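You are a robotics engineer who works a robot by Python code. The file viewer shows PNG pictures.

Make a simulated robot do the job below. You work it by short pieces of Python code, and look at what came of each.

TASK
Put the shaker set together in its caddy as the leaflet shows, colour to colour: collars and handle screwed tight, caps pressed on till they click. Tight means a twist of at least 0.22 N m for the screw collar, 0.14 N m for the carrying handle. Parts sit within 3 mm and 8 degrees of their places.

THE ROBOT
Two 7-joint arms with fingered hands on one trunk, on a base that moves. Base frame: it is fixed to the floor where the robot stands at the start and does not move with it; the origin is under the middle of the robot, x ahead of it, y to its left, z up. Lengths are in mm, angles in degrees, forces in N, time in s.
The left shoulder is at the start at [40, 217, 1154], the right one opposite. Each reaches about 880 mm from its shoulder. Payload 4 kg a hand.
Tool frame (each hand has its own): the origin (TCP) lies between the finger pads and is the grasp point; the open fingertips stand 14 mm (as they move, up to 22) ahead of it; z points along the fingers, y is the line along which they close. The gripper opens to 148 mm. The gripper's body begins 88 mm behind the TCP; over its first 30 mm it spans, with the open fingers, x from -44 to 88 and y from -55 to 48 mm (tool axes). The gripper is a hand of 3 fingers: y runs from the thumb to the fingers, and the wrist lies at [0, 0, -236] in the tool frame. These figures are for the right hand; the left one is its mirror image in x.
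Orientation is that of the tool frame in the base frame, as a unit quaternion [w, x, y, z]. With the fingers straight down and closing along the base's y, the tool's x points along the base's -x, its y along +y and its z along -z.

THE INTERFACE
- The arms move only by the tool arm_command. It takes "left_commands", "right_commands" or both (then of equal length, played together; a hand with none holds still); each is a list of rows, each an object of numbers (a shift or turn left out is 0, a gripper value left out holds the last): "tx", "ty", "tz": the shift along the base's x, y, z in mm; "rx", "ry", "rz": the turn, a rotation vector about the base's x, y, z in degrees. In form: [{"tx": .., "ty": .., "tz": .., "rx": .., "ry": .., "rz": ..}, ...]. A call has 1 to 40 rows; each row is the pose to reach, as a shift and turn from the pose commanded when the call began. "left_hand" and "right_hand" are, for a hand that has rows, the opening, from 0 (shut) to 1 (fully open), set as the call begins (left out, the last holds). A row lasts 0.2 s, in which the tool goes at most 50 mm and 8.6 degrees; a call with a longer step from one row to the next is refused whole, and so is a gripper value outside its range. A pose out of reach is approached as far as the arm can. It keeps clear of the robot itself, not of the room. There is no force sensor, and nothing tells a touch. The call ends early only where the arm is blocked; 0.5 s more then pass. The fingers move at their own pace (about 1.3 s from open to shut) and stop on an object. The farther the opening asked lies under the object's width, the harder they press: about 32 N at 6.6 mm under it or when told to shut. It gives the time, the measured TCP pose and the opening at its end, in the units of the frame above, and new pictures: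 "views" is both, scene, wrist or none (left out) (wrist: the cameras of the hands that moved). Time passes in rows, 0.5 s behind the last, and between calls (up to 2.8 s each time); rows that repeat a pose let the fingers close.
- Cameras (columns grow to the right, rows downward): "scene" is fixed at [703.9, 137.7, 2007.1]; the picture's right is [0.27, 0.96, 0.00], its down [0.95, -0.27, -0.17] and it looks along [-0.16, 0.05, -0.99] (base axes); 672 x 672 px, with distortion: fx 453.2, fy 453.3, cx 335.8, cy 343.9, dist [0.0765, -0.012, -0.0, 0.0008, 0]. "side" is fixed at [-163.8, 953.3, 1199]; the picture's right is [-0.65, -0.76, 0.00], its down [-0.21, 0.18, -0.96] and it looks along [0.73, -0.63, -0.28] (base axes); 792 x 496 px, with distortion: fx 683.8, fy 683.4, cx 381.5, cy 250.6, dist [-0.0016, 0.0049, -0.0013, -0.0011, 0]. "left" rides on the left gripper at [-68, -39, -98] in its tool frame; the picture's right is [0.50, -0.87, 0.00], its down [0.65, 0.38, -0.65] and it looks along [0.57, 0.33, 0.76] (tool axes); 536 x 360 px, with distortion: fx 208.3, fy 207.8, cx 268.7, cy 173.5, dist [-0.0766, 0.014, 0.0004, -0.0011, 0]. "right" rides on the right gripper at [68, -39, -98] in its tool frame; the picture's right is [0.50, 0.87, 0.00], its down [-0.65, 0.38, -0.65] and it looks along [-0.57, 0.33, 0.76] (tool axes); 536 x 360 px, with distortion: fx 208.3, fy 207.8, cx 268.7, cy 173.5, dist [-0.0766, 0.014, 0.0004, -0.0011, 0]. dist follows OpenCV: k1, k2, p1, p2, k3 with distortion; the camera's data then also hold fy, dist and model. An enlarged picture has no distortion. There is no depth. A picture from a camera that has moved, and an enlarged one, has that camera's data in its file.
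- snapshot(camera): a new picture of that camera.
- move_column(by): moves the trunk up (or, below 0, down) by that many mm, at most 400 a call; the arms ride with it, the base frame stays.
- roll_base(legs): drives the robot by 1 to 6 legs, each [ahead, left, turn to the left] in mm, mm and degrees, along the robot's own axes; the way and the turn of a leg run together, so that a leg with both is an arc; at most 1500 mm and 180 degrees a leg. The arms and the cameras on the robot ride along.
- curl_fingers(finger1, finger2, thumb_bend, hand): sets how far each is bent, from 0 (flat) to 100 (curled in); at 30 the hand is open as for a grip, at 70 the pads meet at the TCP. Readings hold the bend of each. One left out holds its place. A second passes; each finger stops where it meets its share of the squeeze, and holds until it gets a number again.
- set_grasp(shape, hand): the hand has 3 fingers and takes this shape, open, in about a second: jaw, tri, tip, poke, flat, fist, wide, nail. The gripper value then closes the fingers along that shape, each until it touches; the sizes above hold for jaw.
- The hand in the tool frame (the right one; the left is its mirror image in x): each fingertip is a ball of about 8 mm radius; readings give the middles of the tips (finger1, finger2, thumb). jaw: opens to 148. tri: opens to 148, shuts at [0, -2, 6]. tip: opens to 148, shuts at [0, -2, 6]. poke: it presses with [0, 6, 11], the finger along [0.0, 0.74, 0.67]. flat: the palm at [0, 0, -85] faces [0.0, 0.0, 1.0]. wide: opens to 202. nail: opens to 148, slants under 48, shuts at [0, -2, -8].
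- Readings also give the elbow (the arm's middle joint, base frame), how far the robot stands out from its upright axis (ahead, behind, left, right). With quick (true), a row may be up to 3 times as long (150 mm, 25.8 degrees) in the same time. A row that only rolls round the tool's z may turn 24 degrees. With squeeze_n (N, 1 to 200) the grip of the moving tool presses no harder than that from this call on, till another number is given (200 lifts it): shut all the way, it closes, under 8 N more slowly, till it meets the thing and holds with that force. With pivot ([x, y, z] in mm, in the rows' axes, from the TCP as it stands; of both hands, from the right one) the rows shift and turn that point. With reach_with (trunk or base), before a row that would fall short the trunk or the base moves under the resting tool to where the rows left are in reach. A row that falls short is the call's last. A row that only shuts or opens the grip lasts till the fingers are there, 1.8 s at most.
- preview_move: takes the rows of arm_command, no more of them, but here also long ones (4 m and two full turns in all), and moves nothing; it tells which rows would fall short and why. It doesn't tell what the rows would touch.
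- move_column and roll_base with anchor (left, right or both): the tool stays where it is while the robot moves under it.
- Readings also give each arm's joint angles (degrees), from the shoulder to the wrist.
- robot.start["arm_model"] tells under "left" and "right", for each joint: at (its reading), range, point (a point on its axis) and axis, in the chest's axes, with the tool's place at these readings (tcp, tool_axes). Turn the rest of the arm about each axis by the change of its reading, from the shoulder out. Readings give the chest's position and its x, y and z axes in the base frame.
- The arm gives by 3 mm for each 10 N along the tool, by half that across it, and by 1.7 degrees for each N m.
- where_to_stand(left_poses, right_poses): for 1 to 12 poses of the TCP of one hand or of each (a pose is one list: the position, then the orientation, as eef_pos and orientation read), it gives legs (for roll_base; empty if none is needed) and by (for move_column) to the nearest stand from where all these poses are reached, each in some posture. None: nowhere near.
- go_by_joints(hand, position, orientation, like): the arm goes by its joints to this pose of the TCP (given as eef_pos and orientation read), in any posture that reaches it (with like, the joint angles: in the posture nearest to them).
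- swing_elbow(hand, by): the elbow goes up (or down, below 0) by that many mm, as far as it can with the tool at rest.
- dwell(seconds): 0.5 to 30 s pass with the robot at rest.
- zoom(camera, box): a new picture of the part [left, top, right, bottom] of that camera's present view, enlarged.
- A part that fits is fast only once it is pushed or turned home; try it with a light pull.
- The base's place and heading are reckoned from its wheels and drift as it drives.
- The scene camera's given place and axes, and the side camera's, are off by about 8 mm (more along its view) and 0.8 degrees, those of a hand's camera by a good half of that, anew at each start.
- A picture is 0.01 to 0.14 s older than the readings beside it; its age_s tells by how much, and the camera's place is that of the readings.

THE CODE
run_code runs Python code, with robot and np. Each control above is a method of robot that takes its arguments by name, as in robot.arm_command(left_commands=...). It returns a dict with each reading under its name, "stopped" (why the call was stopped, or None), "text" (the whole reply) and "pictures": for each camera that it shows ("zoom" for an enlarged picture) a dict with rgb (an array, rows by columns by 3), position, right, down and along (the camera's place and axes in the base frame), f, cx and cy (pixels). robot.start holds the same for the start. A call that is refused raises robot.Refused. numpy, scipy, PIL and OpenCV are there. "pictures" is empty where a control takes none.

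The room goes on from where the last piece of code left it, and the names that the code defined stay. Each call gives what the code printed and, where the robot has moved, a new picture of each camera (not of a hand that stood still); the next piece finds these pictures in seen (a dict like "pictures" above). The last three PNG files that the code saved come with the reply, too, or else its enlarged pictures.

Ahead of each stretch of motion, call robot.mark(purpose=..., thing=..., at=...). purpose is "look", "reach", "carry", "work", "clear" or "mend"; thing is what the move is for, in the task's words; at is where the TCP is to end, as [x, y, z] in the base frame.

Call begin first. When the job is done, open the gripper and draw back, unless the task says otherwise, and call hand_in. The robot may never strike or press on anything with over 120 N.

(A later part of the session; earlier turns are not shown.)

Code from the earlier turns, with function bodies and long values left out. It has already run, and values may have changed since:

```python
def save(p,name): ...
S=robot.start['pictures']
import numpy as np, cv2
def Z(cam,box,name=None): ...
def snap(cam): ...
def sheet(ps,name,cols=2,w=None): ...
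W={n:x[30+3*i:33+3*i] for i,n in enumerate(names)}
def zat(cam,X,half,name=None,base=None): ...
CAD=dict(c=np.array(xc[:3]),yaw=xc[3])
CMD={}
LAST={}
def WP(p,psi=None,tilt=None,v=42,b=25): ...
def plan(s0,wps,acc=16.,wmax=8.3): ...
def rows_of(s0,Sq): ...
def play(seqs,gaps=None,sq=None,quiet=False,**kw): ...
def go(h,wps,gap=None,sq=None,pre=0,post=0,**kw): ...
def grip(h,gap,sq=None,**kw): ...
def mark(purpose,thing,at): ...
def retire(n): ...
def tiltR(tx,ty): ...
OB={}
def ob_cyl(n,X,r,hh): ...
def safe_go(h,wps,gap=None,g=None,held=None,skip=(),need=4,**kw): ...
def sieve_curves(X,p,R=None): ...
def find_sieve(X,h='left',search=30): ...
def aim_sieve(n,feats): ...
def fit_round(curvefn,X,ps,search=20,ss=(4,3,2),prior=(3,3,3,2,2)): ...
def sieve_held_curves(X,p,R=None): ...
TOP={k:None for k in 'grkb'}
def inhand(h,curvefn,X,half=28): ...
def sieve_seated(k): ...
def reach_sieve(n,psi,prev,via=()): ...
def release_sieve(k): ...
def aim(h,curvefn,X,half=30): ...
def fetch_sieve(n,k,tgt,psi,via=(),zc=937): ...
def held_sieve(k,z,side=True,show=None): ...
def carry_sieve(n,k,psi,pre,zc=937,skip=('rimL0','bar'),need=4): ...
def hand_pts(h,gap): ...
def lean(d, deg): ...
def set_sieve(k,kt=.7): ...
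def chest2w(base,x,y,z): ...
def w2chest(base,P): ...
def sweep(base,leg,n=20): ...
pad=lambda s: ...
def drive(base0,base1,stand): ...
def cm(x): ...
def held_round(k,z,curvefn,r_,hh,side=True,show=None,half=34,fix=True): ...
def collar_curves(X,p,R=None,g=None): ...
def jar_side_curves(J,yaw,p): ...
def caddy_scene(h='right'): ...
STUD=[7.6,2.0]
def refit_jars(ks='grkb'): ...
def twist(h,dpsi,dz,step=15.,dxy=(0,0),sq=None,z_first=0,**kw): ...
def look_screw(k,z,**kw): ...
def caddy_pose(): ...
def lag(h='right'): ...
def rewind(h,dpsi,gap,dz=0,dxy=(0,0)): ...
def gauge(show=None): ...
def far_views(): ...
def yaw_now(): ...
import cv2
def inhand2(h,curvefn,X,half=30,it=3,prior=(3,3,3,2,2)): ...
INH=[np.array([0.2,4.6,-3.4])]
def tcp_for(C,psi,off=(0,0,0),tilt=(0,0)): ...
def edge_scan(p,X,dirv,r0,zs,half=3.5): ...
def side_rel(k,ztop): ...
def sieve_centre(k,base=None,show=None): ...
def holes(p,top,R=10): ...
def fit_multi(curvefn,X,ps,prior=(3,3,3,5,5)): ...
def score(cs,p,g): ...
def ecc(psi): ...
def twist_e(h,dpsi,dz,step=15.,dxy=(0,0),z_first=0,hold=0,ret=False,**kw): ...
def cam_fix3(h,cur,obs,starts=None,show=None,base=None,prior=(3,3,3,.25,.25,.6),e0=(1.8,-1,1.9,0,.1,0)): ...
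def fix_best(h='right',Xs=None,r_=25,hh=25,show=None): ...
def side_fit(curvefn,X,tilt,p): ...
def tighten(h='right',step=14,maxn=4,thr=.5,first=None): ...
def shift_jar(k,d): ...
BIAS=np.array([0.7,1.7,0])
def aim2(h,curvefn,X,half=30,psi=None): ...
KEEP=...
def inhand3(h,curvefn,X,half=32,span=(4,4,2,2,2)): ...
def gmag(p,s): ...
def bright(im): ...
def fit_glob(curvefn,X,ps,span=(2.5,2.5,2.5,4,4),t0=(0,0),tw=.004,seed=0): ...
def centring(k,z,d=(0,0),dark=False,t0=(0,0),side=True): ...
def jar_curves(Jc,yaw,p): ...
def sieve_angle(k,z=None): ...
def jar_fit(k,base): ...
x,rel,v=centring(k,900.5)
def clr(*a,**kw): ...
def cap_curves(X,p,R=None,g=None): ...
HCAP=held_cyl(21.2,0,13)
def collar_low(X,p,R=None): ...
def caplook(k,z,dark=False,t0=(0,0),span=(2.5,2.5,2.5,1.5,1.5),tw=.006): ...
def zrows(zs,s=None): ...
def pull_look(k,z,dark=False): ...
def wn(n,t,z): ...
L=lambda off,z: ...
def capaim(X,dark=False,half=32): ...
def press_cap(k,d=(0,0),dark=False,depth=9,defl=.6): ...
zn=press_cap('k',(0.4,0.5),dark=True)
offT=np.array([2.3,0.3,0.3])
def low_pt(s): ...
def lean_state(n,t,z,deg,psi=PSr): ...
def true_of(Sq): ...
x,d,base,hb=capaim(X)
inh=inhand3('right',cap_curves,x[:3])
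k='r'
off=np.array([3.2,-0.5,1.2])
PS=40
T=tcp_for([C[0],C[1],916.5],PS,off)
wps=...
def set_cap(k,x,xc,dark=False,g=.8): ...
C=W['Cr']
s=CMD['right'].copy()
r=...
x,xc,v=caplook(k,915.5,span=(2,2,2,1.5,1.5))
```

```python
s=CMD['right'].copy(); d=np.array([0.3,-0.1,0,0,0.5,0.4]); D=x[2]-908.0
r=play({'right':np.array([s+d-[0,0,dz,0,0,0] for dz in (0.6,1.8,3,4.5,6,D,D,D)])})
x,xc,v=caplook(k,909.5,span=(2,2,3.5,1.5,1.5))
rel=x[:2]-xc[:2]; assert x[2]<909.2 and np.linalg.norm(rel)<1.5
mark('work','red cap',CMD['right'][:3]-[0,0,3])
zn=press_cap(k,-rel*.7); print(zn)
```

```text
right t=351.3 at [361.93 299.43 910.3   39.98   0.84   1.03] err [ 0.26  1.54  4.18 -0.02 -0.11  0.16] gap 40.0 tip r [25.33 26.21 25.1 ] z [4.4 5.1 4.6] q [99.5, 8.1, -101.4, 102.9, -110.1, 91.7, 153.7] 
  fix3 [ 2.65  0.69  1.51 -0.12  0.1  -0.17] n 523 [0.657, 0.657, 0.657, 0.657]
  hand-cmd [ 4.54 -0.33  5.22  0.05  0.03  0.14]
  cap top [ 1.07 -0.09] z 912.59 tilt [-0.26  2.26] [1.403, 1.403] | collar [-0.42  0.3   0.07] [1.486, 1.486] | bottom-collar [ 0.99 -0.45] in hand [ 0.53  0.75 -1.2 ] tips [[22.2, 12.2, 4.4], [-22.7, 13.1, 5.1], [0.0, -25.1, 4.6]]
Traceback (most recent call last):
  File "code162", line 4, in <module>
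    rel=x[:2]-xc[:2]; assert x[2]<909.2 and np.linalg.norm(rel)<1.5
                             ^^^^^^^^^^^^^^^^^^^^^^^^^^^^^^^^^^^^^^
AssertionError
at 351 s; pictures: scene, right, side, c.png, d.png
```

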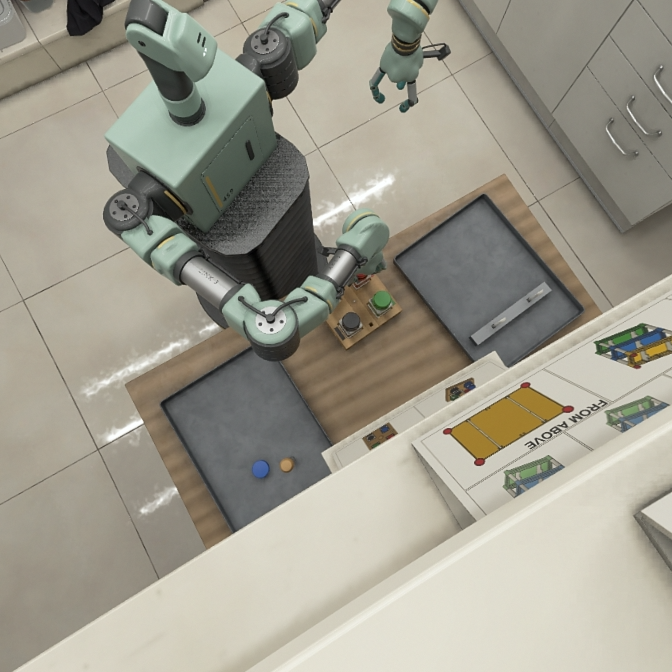

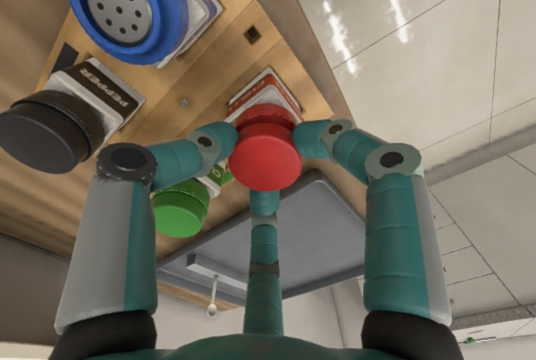

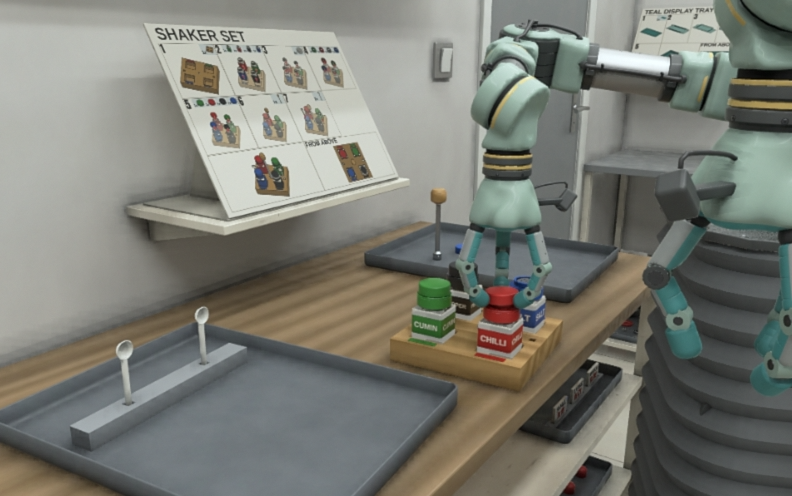

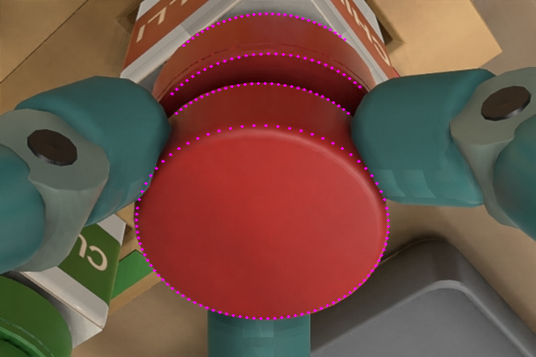

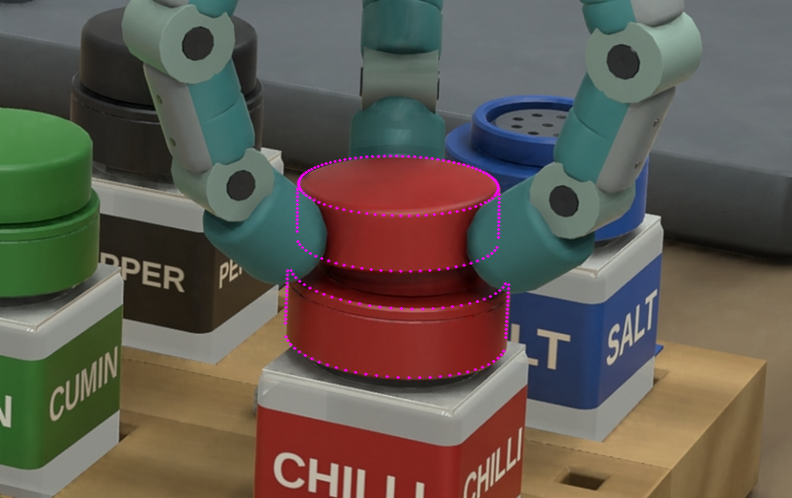

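```python
s=CMD['right'].copy(); INH[0]=np.array([0.8,1.1,-0.8])
rows=[(0,0,2.2,0),(-.3,.2,3.4,-3),(-.6,.35,3.4,-8),(-.6,.35,2.6,-13),(-.6,.35,1.8,-18),(-.6,.35,0.9,-21),(-.6,.35,0,-22),(-.6,.35,0,-22),(-.6,.35,0,-22)]
s[3]=s[3]; Sq=np.array([s+[a,b,c,p_,0,0] for a,b,c,p_ in rows]); print(LAST['r']['right_joint angles'][6])
Sq[:,3]=s[3]+np.array([p_ for a,b,c,p_ in rows])*(0.6)
for q in Sq: q[:2]+=ecc(s[3])-ecc(q[3])
r=play({'right':Sq})
x,xc,v=caplook(k,909.5,span=(2,2,3.5,1.5,1.5))
```

```text
153.7
right t=353.3 at [363.33 299.12 906.5   26.93   1.09   0.85] err [ 2.37  1.17  0.38  0.13  0.14 -0.03] gap 39.2 tip r [26.23 24.5  25.1 ] z [4.2 5.2 4.6] q [98.3, 8.2, -100.3, 103.4, -112.2, 92.9, 167.0] 
  fix3 [ 1.46  1.    2.22 -0.05  0.08 -0.02] n 655 [0.635, 0.635, 0.635, 0.635]
  hand-cmd [ 4.21 -0.37  1.76  0.3   0.28 -0.09]
  cap top [-0.23  0.31] z 908.83 tilt [-0.5   1.36] [1.452, 1.452] | collar [-0.25  0.26  0.16] [1.395, 1.395] | bottom-collar [-0.28 -0.06] in hand [ 1.09  0.87 -0.88] tips [[22.9, 12.8, 4.2], [-20.7, 13.1, 5.2], [0.0, -25.1, 4.6]]
at 353 s; pictures: scene, right, side, c.png, d.png
```

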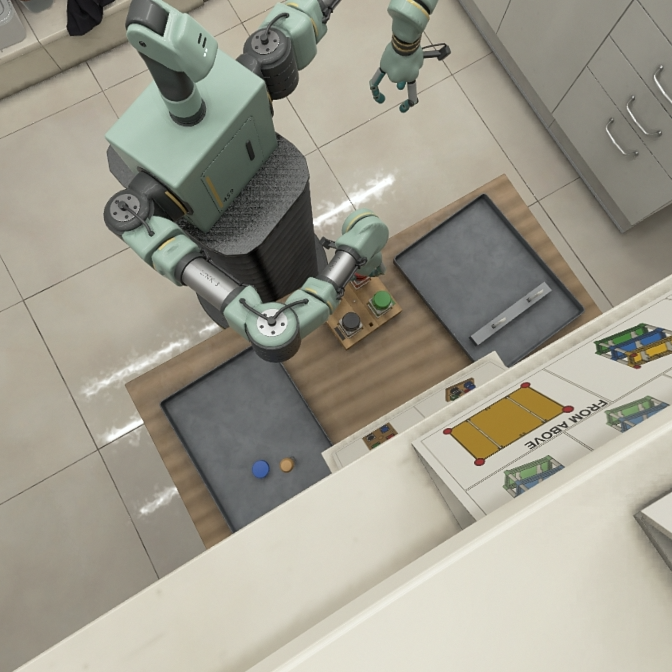

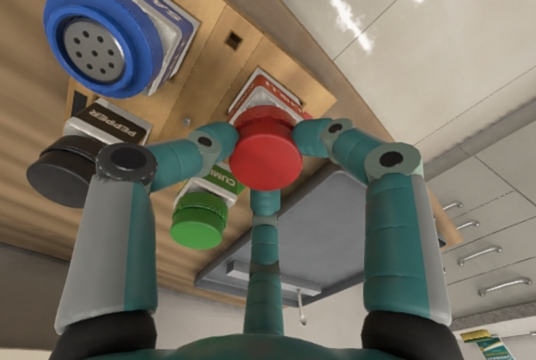

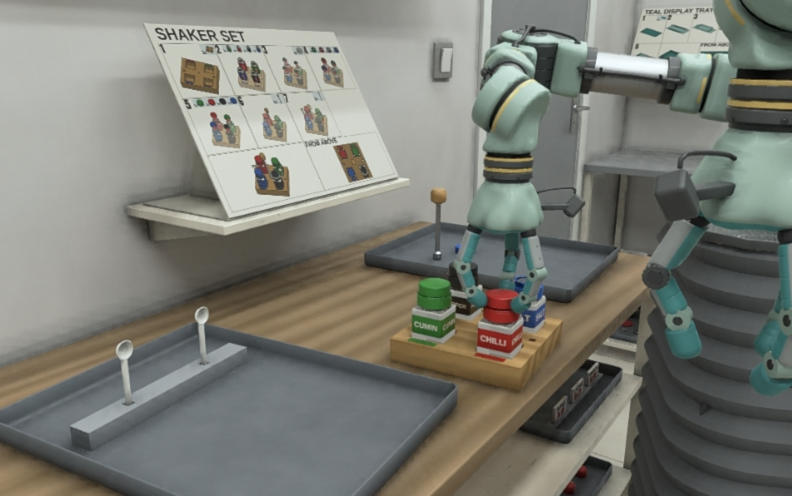

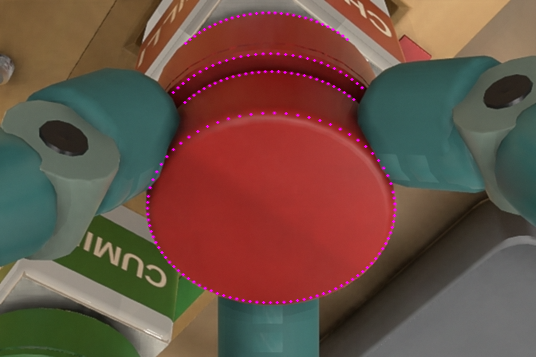

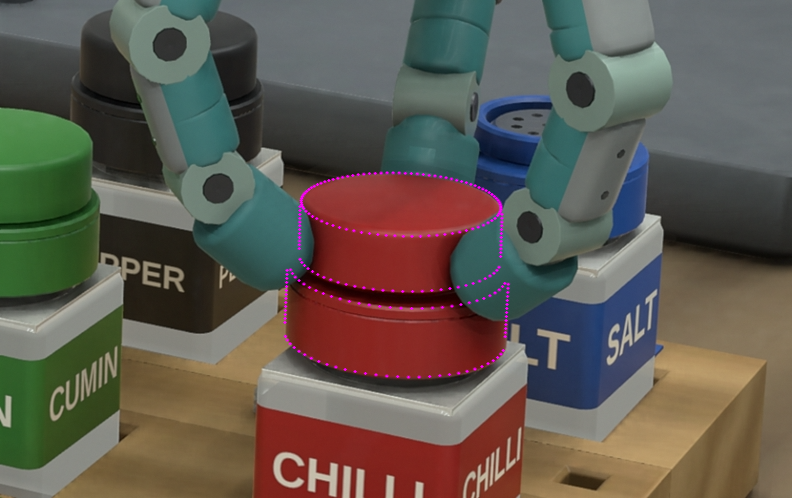

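```python
mark('work','red cap',CMD['right'][:3]-[0,0,3])
s=CMD['right'].copy(); d=np.array([0.1,0,0,0,0.1,-0.8]); z0=s[2]
r=play({'right':np.array([s+d-[0,0,dz,0,0,0] for dz in (2,4.5,7,9,9,9)])})
x,xc,v=caplook(k,907.3,span=(2,2,2,1.5,1.5)); assert x[2]<907.7
r=play({'right':zrows([z0-4,z0-.5,z0+1.5,z0+1.5,z0+1.5])})
S['side']=snap('side'); p=zat('side',np.r_[C[:2],895.3],20); Xc,e,im1=side_fit(cap_curves,np.r_[C[:2],910.3],(0,0),p); print('pulled cap z',Xc[2]); save(im1,'a.png')
```

```text
right t=354.6 at [362.63 298.62 904.4   26.82   1.14   0.15] err [1.57 0.68 7.28 0.02 0.08 0.07] gap 39.7 tip r [26.23 24.5  25.1 ] z [4.2 5.2 4.6] q [98.2, 7.9, -100.7, 103.4, -112.9, 93.0, 167.6] 
  fix3 [ 3.63 -0.39  1.18 -0.06  0.07 -0.  ] n 703 [0.659, 0.659, 0.659, 0.659]
  hand-cmd [ 3.99 -0.6   8.5   0.19  0.19  0.08]
  cap top [-0.53 -0.  ] z 907.39 tilt [-1.15 -0.07] [1.407, 1.407] | collar [-0.32  0.3   0.1 ] [1.307, 1.307] | bottom-collar [-0.19 -0.56] in hand [ 1.28  0.88 -1.73] tips [[22.9, 12.8, 4.2], [-20.7, 13.1, 5.2], [0.0, -25.1, 4.6]]
right t=355.7 at [363.42 298.02 908.5   26.82   1.     0.24] err [ 2.36  0.07  0.88  0.02 -0.05  0.16] gap 39.2 tip r [27.05 24.5  25.1 ] z [3.6 5.2 4.6] q [98.7, 7.8, -100.5, 103.3, -112.3, 93.5, 167.1] 
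pulled cap z 909.68896484375
at 356 s; pictures: scene, side, c.png, d.png, a.png
```

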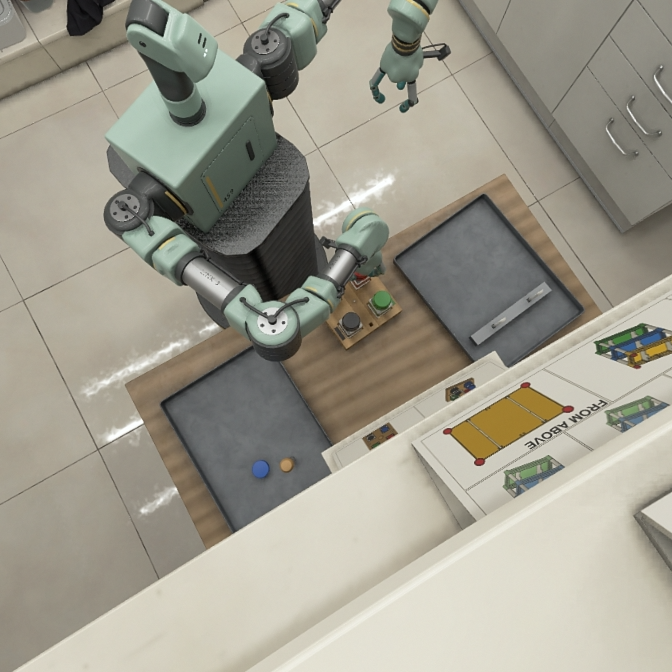

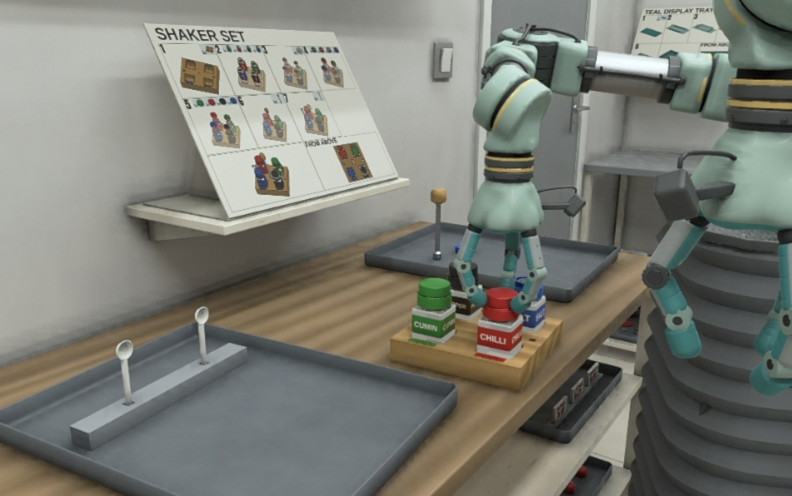

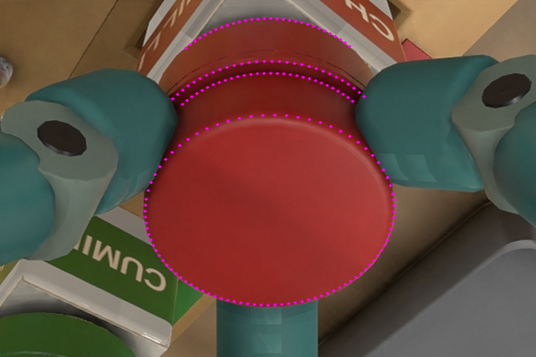

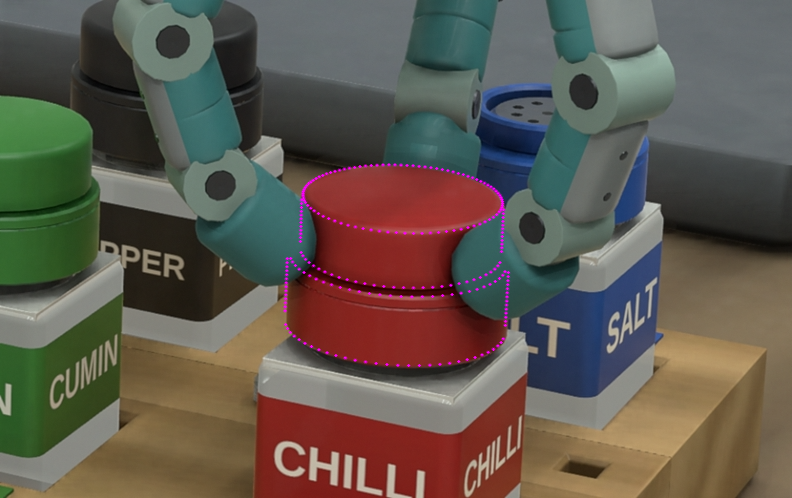

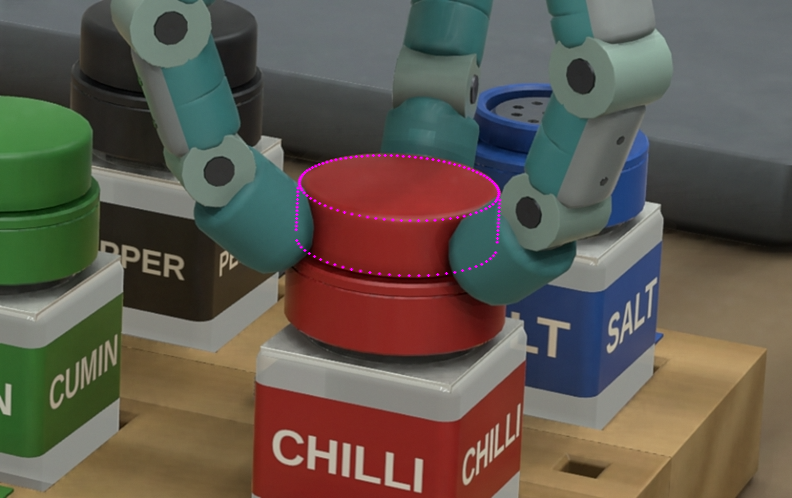

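```python
s=CMD['right'].copy(); mark('clear','red cap',s[:3]-[0,0,3])
r=play({'right':zrows([s[2]-1.6,s[2]-2.9,s[2]-2.9])},quiet=True)
r=grip('right',55)
S['side']=snap('side'); p=zat('side',np.r_[C[:2],895],20); Xc,e,im=side_fit(cap_curves,np.r_[C[:2],907.2],(0,0),p); print('cap z',Xc[2]); save(p,'a.png')
W['Pr']=np.r_[C[:2]+[-0.2,0.1],907.2]; TOP['r']='cap'; ob_cyl('topr',W['Pr'],23.4,29.4)
X=W['pb']; A=X-offT; s=CMD['right']
mark('reach','blue cap',X+[0,0,2])
wps=[WP([s[0],s[1],946],psi=32,tilt=(0,0),b=22),WP([520,80,946],psi=65,b=60),WP([680,-105,915],psi=105,b=50),WP([A[0]-4,A[1]-8,875],psi=120,b=18),WP([A[0],A[1],846],psi=120)]
r=safe_go('right',wps,g=55,skip=('topr','flr','jr'),post=2,need=10)
x,d,base,hb=capaim(X)
```

```text
right t=357.6 at [363.72 297.31 905.9   26.82   1.     0.24] err [ 2.66 -0.63  1.18  0.02 -0.05  0.16] gap 55.2 tip r [35.38 35.31 35.31] z [5.8 6.6 5.8] q [98.4, 8.1, -100.6, 103.6, -112.6, 93.2, 167.3] 
cap z 907.2484909057617
  clear [(16.9, 'pb', 'f2.0', np.float64(21.0)), (19.7, 'handle', 'body-94', np.float64(21.0)), (21.7, 'topb', 'f2.1', np.float64(0.0))]
right t=363.0 at [774.69 -84.82 847.4  120.14  -0.1    0.06] err [ 1.58 -1.21  1.4   0.14 -0.1   0.06] gap 54.8 tip r [35.38 35.31 35.31] z [5.8 6.6 5.8] q [101.0, 60.8, -121.3, 73.0, -102.4, 84.4, -8.1] 
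  seen [-1.25 -2.55 -0.25] [0.696, 0.696, 0.694, 0.681] cap-axis [  0.02   2.5  -29.09]
at 363 s; pictures: scene, right, side, a.png, c.png
```

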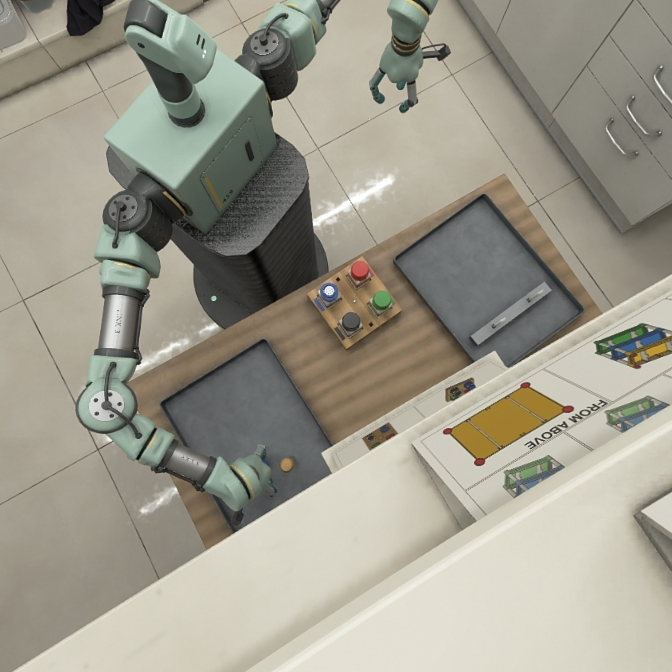

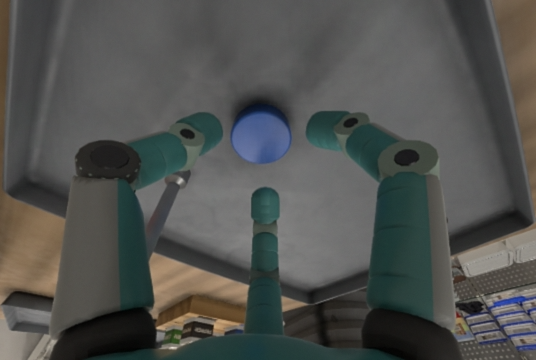

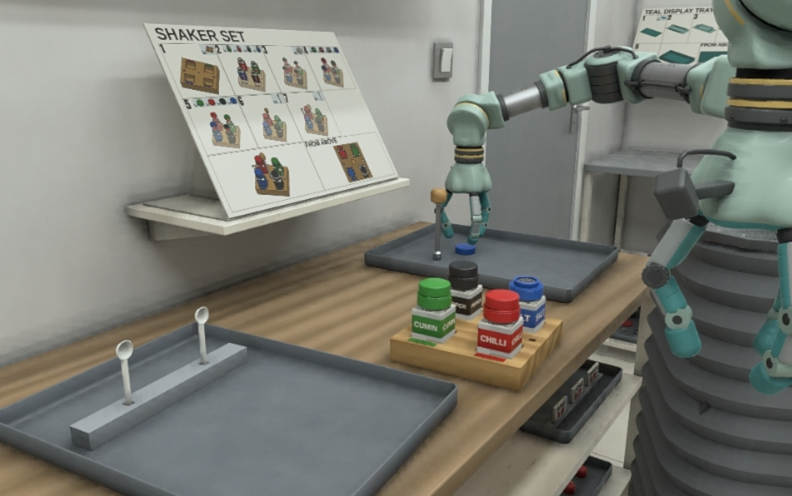

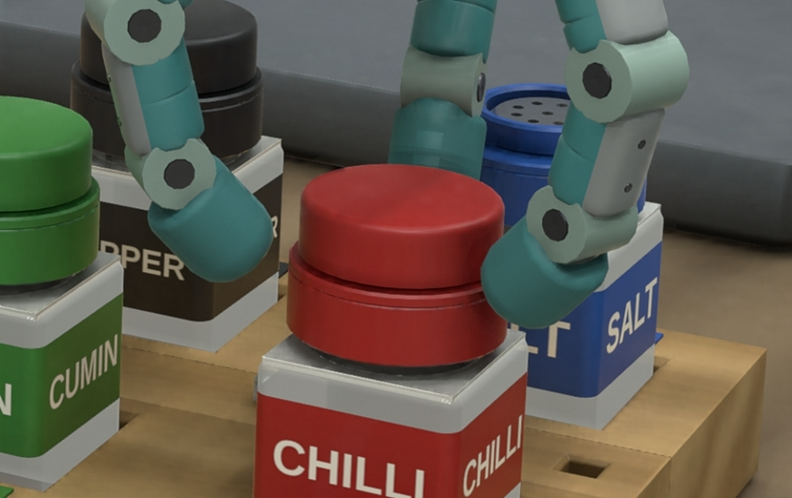

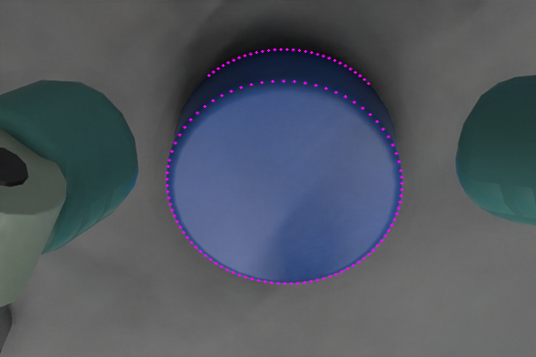

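```python
caddy_pose(); s=CMD['right']; T=s[:3]+[d[0],d[1]*.8,d[2]+2.2]
r=go('right',[WP([T[0],T[1],835],b=4,v=12),WP(T,v=10)])
r=grip('right',0,20)
inh=inhand3('right',cap_curves,x[:3]); assert abs(inh[2])<3 and 35<r['right_finger_gap']<42
INH[0]=inh-BIAS+[-0.8,0.8,0.8]
retire('pb'); OB.pop('pb')
k='b'; C=W['C'+k]; off=np.array([3.4,-0.1,1.5]); PS=40
T=tcp_for([C[0],C[1],916.0],PS,off); s=CMD['right']
mark('carry','blue cap',T-[0,0,10])
wps=[WP([s[0]-3,s[1]-8,868],psi=119,b=20),WP([660,-100,915],psi=100,b=60),WP([T[0]+16,T[1]-24,948],psi=PS+3,b=22),WP([T[0],T[1],936],psi=PS,b=8,v=25),WP(T,psi=PS,v=14)]
print(robot.preview_move(right_commands=rows_of(s,plan(s,wps)))['text'][:30])
r=safe_go('right',wps,g=38,held=HCAP,skip=('topb','flb','jb'),post=2,need=10)
x,xc,v=caplook(k,916,span=(3,3,2.5,1.5,1.5))
```

```text
caddy moved [-0.06  0.03 -0.07] 0.25 621
right t=364.0 at [775.4  -82.72 818.6  120.14  -0.14   0.21] err [ 2.27 -1.12 -0.51  0.14 -0.14  0.21] gap 54.8 tip r [35.38 35.31 35.31] z [5.8 6.6 5.8] q [96.7, 59.7, -120.2, 71.3, -101.3, 80.8, -7.1] 
right t=365.3 at [775.5  -82.52 818.7  120.3   -0.14   0.21] err [ 2.37 -0.92 -0.41  0.3  -0.14  0.21] gap 39.1 tip r [26.59 27.71 24.  ] z [4.3 5.5 5.6] q [96.8, 59.7, -120.2, 71.3, -101.3, 80.8, -7.1] 
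  in hand (cam) [0.41 3.15 0.33] tilt rel [ 1.24 -0.72] [0.759, 0.759, 0.759, 0.759] world [774.62 -85.15 817.99   1.23  -0.45]
every row is in reach
right fi
  clear [(16.8, 'handle', 'body-130', np.float64(0.0)), (37.9, 'topr', 'f1.1', np.float64(19.0)), (47.7, 'topk', 'f1.1', np.float64(19.0))]
right t=369.8 at [391.64 206.23 916.6   39.98   0.    -0.  ] err [ 0.07  0.66  0.97 -0.02  0.   -0.  ] gap 38.8 tip r [26.04 27.03 24.  ] z [5.2 5.4 5.6] q [96.6, 22.1, -97.2, 120.4, -117.9, 99.6, 155.0] 
  fix3 [ 1.68 -0.82  2.79 -0.2   0.12  0.03] n 673 [0.768, 0.768, 0.768, 0.768]
  hand-cmd [ 2.7  -0.44  1.53  0.11  0.01  0.1 ]
  cap top [-2.27  0.53] z 915.9 tilt [-0.76 -2.4 ] [1.191, 1.191] | collar [0.05 0.05 0.18] [1.234, 1.234] | bottom-collar [-1.79  0.31] in hand [-1.15  2.21  1.26] tips [[22.5, 13.1, 5.2], [-23.0, 14.2, 5.4], [0.1, -24.0, 5.6]]
at 370 s; pictures: scene, right, side, c.png, d.png
```

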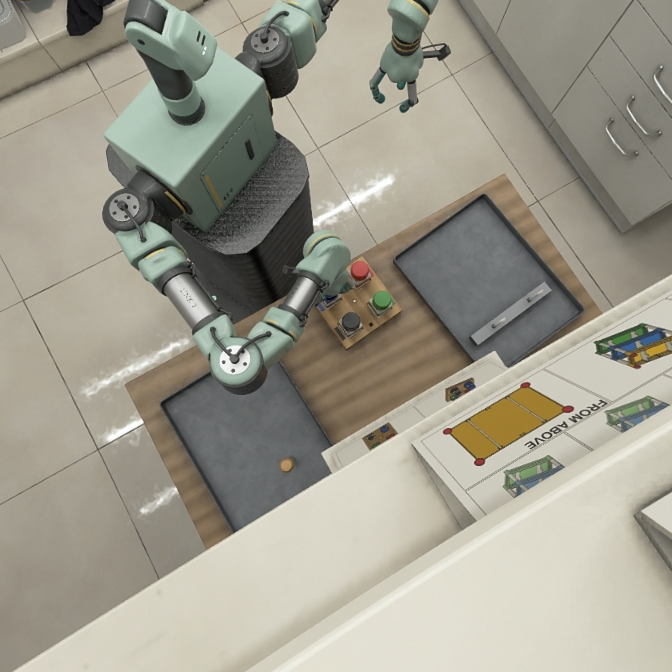

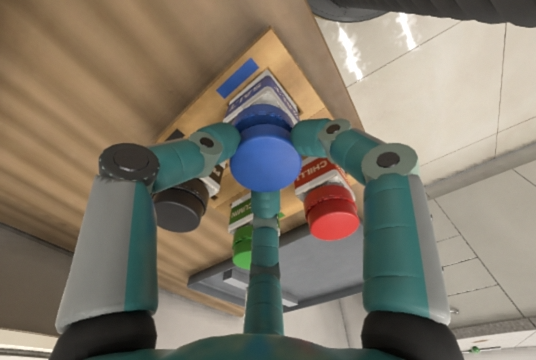

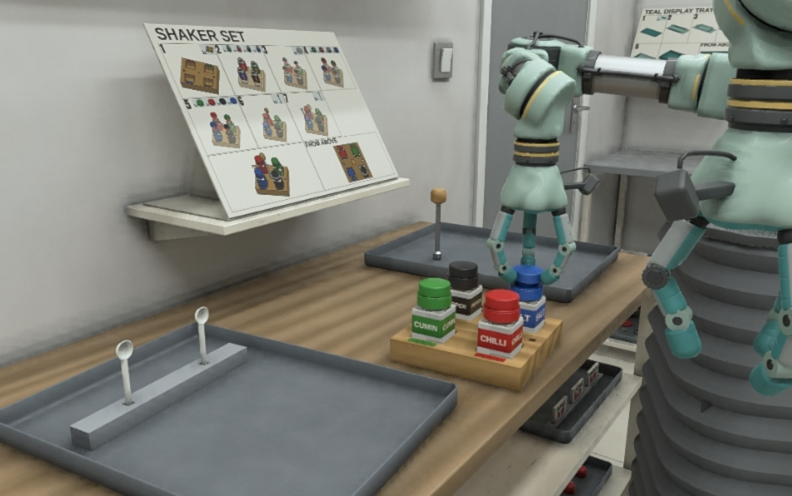

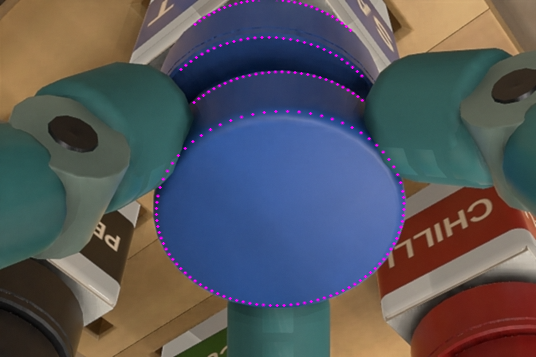

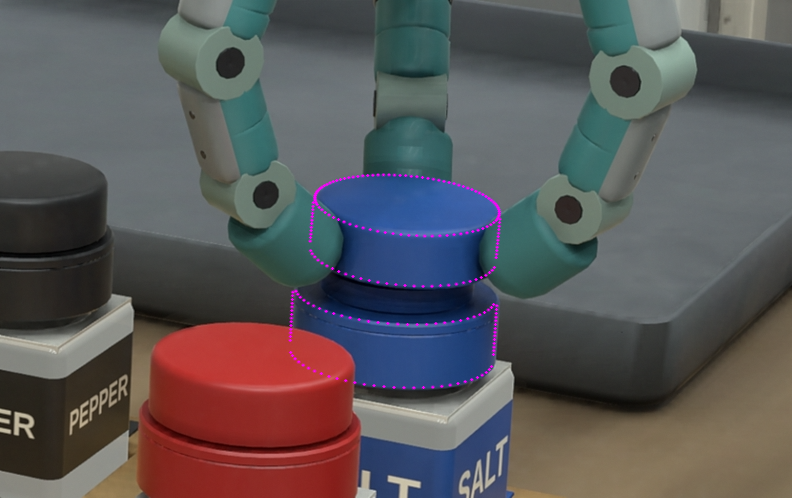

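```python
s=CMD['right'].copy(); d=np.array([2.1,-0.4,0,0,0.6,2.2])
r=play({'right':np.array([s+d*f-[0,0,dz,0,0,0] for f,dz in ((.6,0.4),(1,1.0),(1,1.2),(1,1.2))])})
x,xc,v=caplook(k,914.7,span=(2,2,2,1.5,1.5))
```

```text
right t=371.4 at [394.43 205.12 914.6   39.98   0.46   2.11] err [ 0.77 -0.06  0.17 -0.02 -0.14 -0.09] gap 38.9 tip r [26.04 28.15 24.  ] z [5.2 5.3 5.6] q [95.7, 23.8, -96.5, 119.6, -116.6, 98.5, 152.9] 
  fix3 [ 1.48  1.63  1.5  -0.06  0.14  0.03] n 650 [0.763, 0.763, 0.763, 0.763]
  hand-cmd [ 3.93 -0.48  2.08  0.19 -0.11 -0.09]
  cap top [1.31 0.09] z 915.46 tilt [-0.24 -0.45] [1.228, 1.228] | collar [0.   0.08 0.17] [1.27, 1.269] | bottom-collar [ 1.4  -0.04] in hand [-1.38  2.03  1.15] tips [[22.5, 13.1, 5.2], [-24.7, 13.5, 5.3], [0.1, -24.0, 5.6]]
at 371 s; pictures: scene, right, side, c.png, d.png
```

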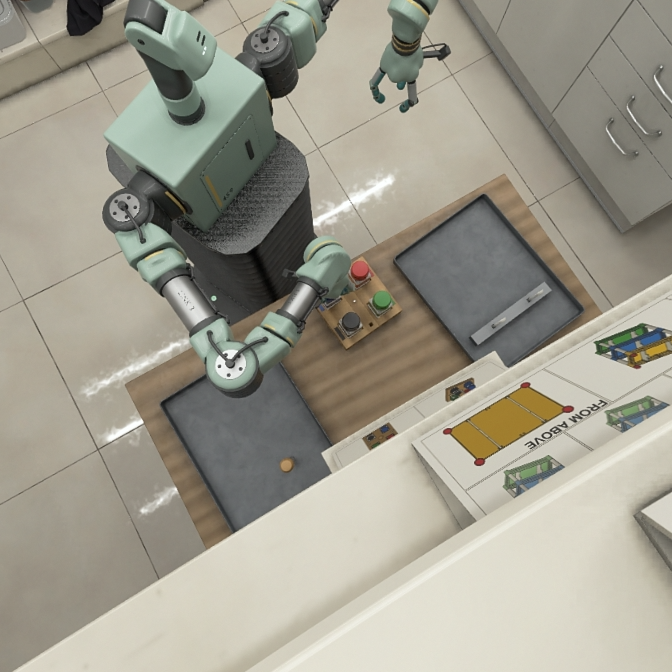

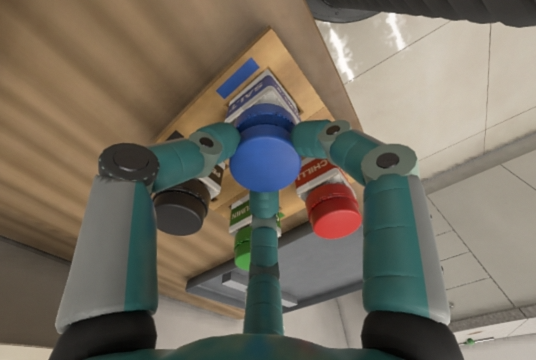

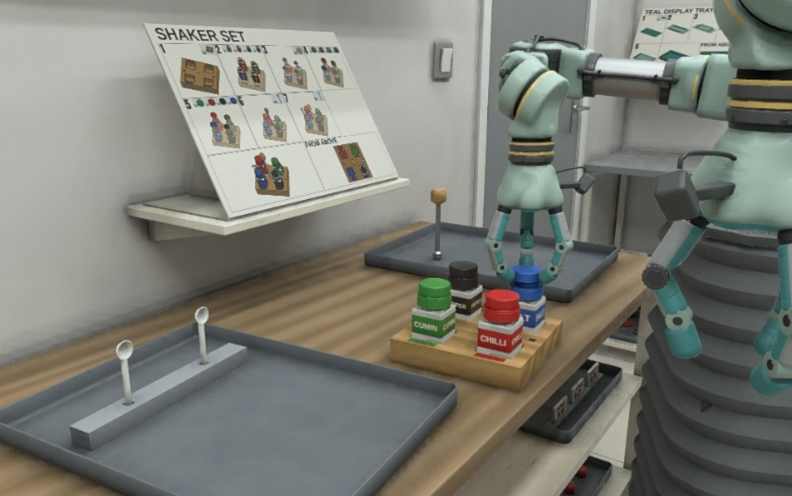

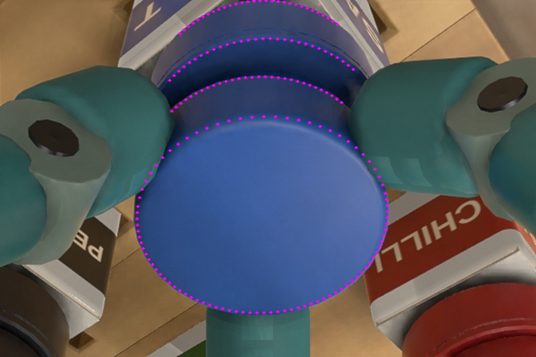

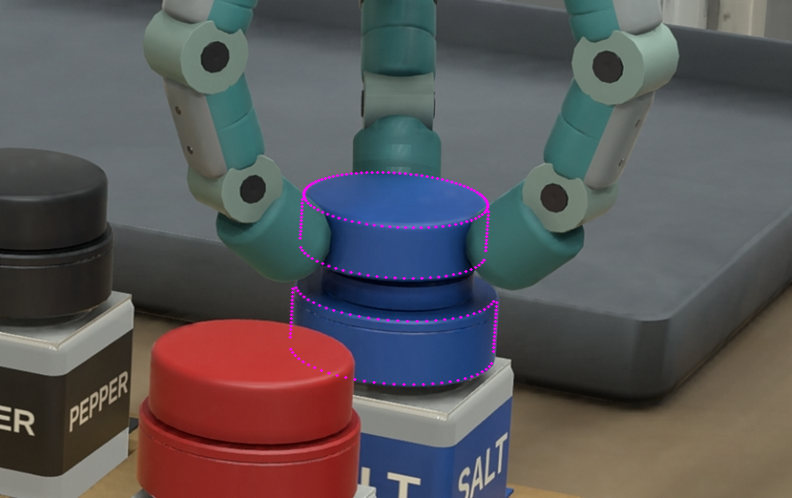

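```python
s=CMD['right'].copy(); INH[0]=v.copy(); D=x[2]-908.0
rows=[(.3,0),(.8,0),(1.8,0),(2.8,-2),(3.8,-5),(5,-8),(6.3,-10),(D,-10),(D,-10),(D,-10)]
Sq=np.array([s+[-1.25,0.05,-c,p_,0,0] for c,p_ in rows])
for q in Sq: q[:2]+=ecc(s[3])-ecc(q[3])
r=play({'right':Sq})
x,xc,v=caplook(k,909.5,span=(2,2,3.5,1.5,1.5))
rel=x[:2]-xc[:2]; assert x[2]<909.2 and np.linalg.norm(rel)<1.5
mark('work','blue cap',CMD['right'][:3]-[0,0,3])
zn=press_cap(k,-rel*.6); print(zn)
```

```text
right t=373.4 at [394.03 204.12 908.5   29.9    0.61   2.18] err [ 2.04 -1.1   1.53 -0.1   0.01 -0.02] gap 39.1 tip r [26.04 26.89 24.  ] z [5.2 3.9 5.6] q [94.8, 23.9, -96.4, 120.1, -117.6, 98.5, 163.5] 
  fix3 [ 2.04  0.1   4.13 -0.18  0.16  0.01] n 686 [0.764, 0.764, 0.764, 0.764]
  hand-cmd [ 4.59 -1.89  2.62  0.16 -0.08  0.04]
  cap top [ 0.8  -0.89] z 908.79 tilt [-0.15  0.05] [1.095, 1.095] | collar [ 0.37 -0.6   0.46] [1.175, 1.175] | bottom-collar [ 0.42 -0.32] in hand [-1.35  2.17  0.9 ] tips [[22.5, 13.1, 5.2], [-23.2, 13.6, 3.9], [0.1, -24.0, 5.6]]
right t=374.7 at [393.43 204.52 906.4   30.01   0.89   2.01] err [ 1.7  -0.87  8.43  0.01  0.29 -0.19] gap 39.5 tip r [26.04 26.89 24.  ] z [5.2 3.9 5.6] q [94.5, 23.9, -96.6, 119.9, -118.2, 98.2, 163.5] 
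  fix3 [ 0.99 -0.31  3.26 -0.18  0.2   0.11] n 685 [0.774, 0.774, 0.774, 0.774]
  hand-cmd [ 4.8  -1.48  8.82  0.18  0.31 -0.25]
  cap top [ 0.28 -0.52] z 907.23 tilt [-0.42 -0.86] [1.184, 1.184] | collar [ 0.65 -0.34 -0.05] [1.132, 1.132] | bottom-collar [-0.18 -0.27] in hand [-0.8   2.27 -0.32] tips [[22.5, 13.1, 5.2], [-23.2, 13.6, 3.9], [0.1, -24.0, 5.6]]
right t=375.9 at [393.43 204.02 908.7   29.9    0.75   2.09] err [ 1.7  -1.37  0.43 -0.1   0.15 -0.11] gap 39.1 tip r [26.04 26.89 24.  ] z [5.2 3.9 5.6] q [94.9, 23.8, -96.3, 120.2, -117.7, 98.7, 163.6] 
  pulled: cap z 910.05 collar z 903.47 diff 6.58
905.4261308200668
at 376 s; pictures: scene, right, side, c.png, d.png, a.png
```

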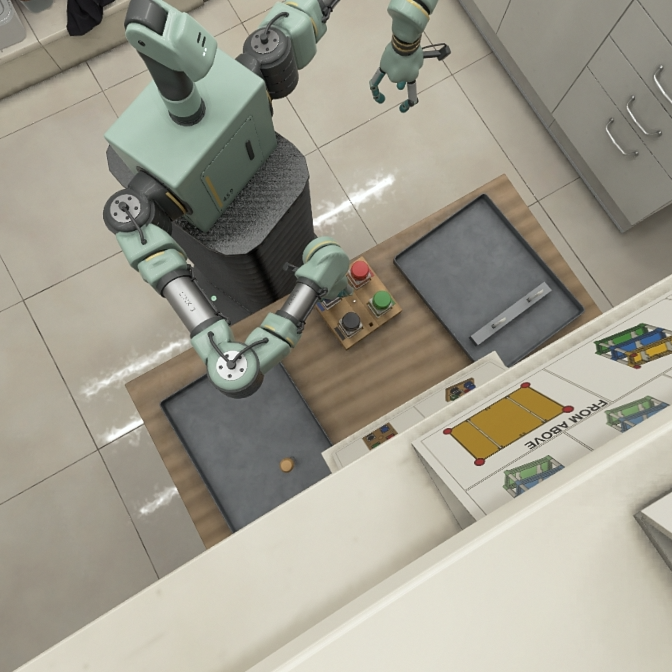

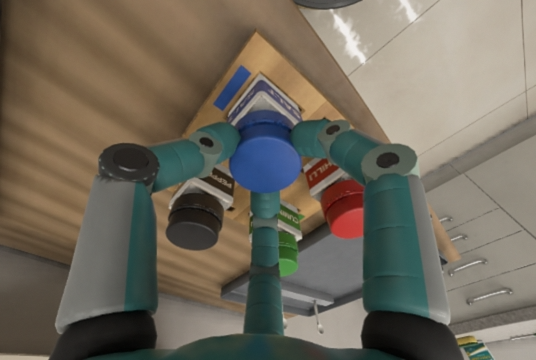

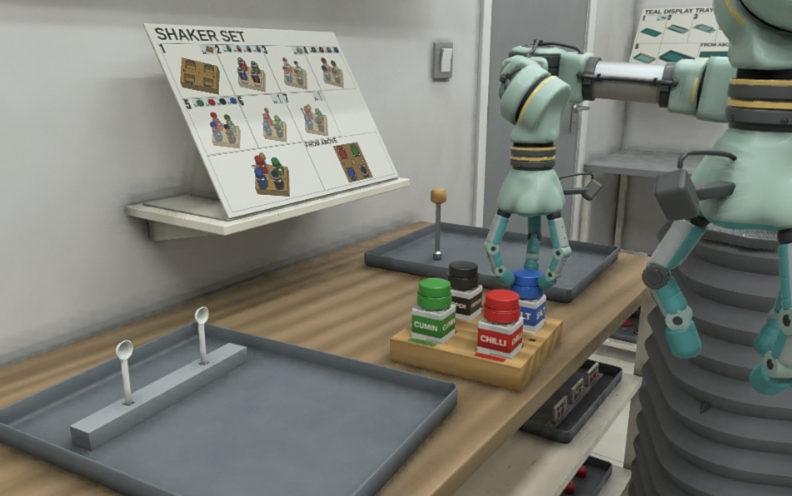

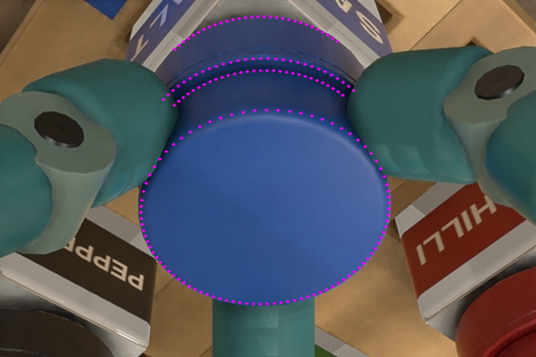

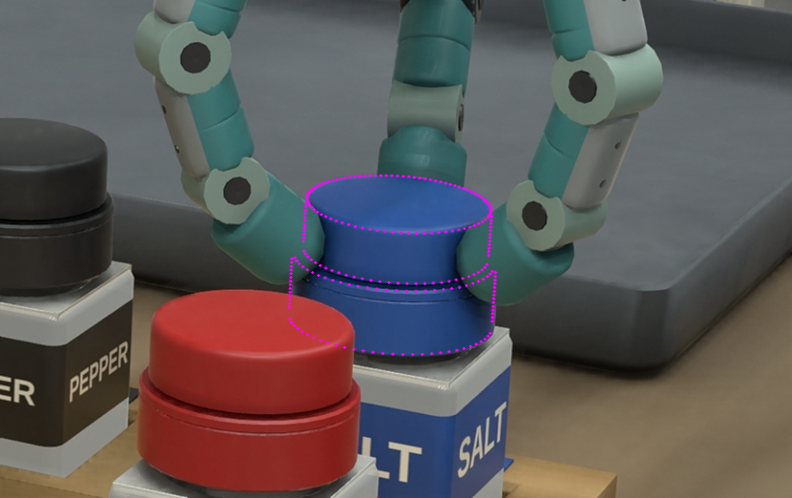

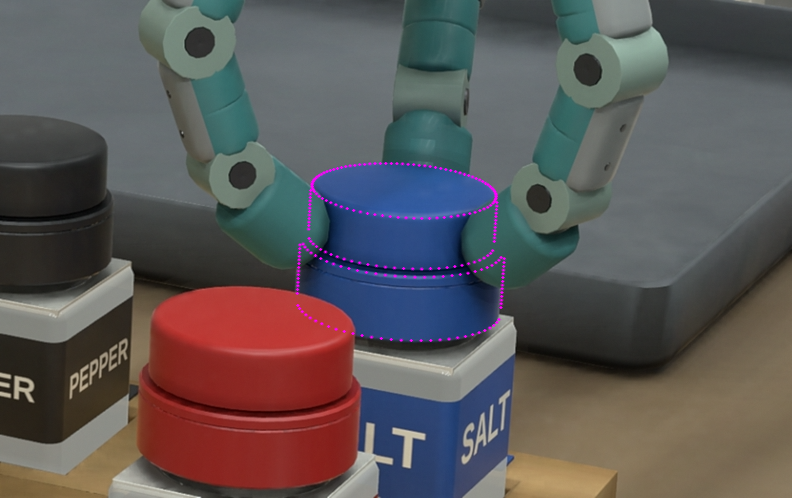

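```python
mark('clear','blue cap',np.r_[CMD['right'][:2],zn])
r=play({'right':zrows([zn+1.2,zn-.3,zn-.3])},quiet=True)
r=grip('right',54)
S['side']=snap('side'); S['scene']=snap('scene'); p=zat('side',np.r_[C[:2],895],20); Xc,e,im=side_fit(cap_curves,np.r_[C[:2],907.2],(0,0),p); print('cap z',Xc[2])
W['Pb']=np.r_[C[:2]+[0.4,-0.3],907.2]; TOP['b']='cap'; ob_cyl('topb',W['Pb'],23.4,29.4)
ph=zat('side',W['knob']-[0,0,70],80); save(cv2.resize(ph['rgb'],None,fx=1.5,fy=1.5),'a.png')
sheet([KEEP['foot1'],KEEP['foot2'],zat('right',W['stud'],12)],'b.png',cols=3)
save(Z('side',[195,90,345,160]),'c.png'); print(STUD,W['stud'],CAD)
```

```text
right t=378.2 at [392.33 204.63 904.8   30.01   0.61   2.18] err [ 0.6  -0.77 -0.33  0.01  0.01 -0.02] gap 53.6 tip r [34.46 35.62 34.1 ] z [4.6 6.1 6.3] q [94.4, 23.7, -96.5, 120.1, -118.1, 98.5, 163.8] 
cap z 907.2385986328126
[7.6, 2.0] [423.77 268.08 839.98] {'c': array([423.86, 268.79, 832.65]), 'yaw': np.float64(19.37823134854971)}
at 378 s; pictures: scene, right, side, a.png, b.png, c.png
```

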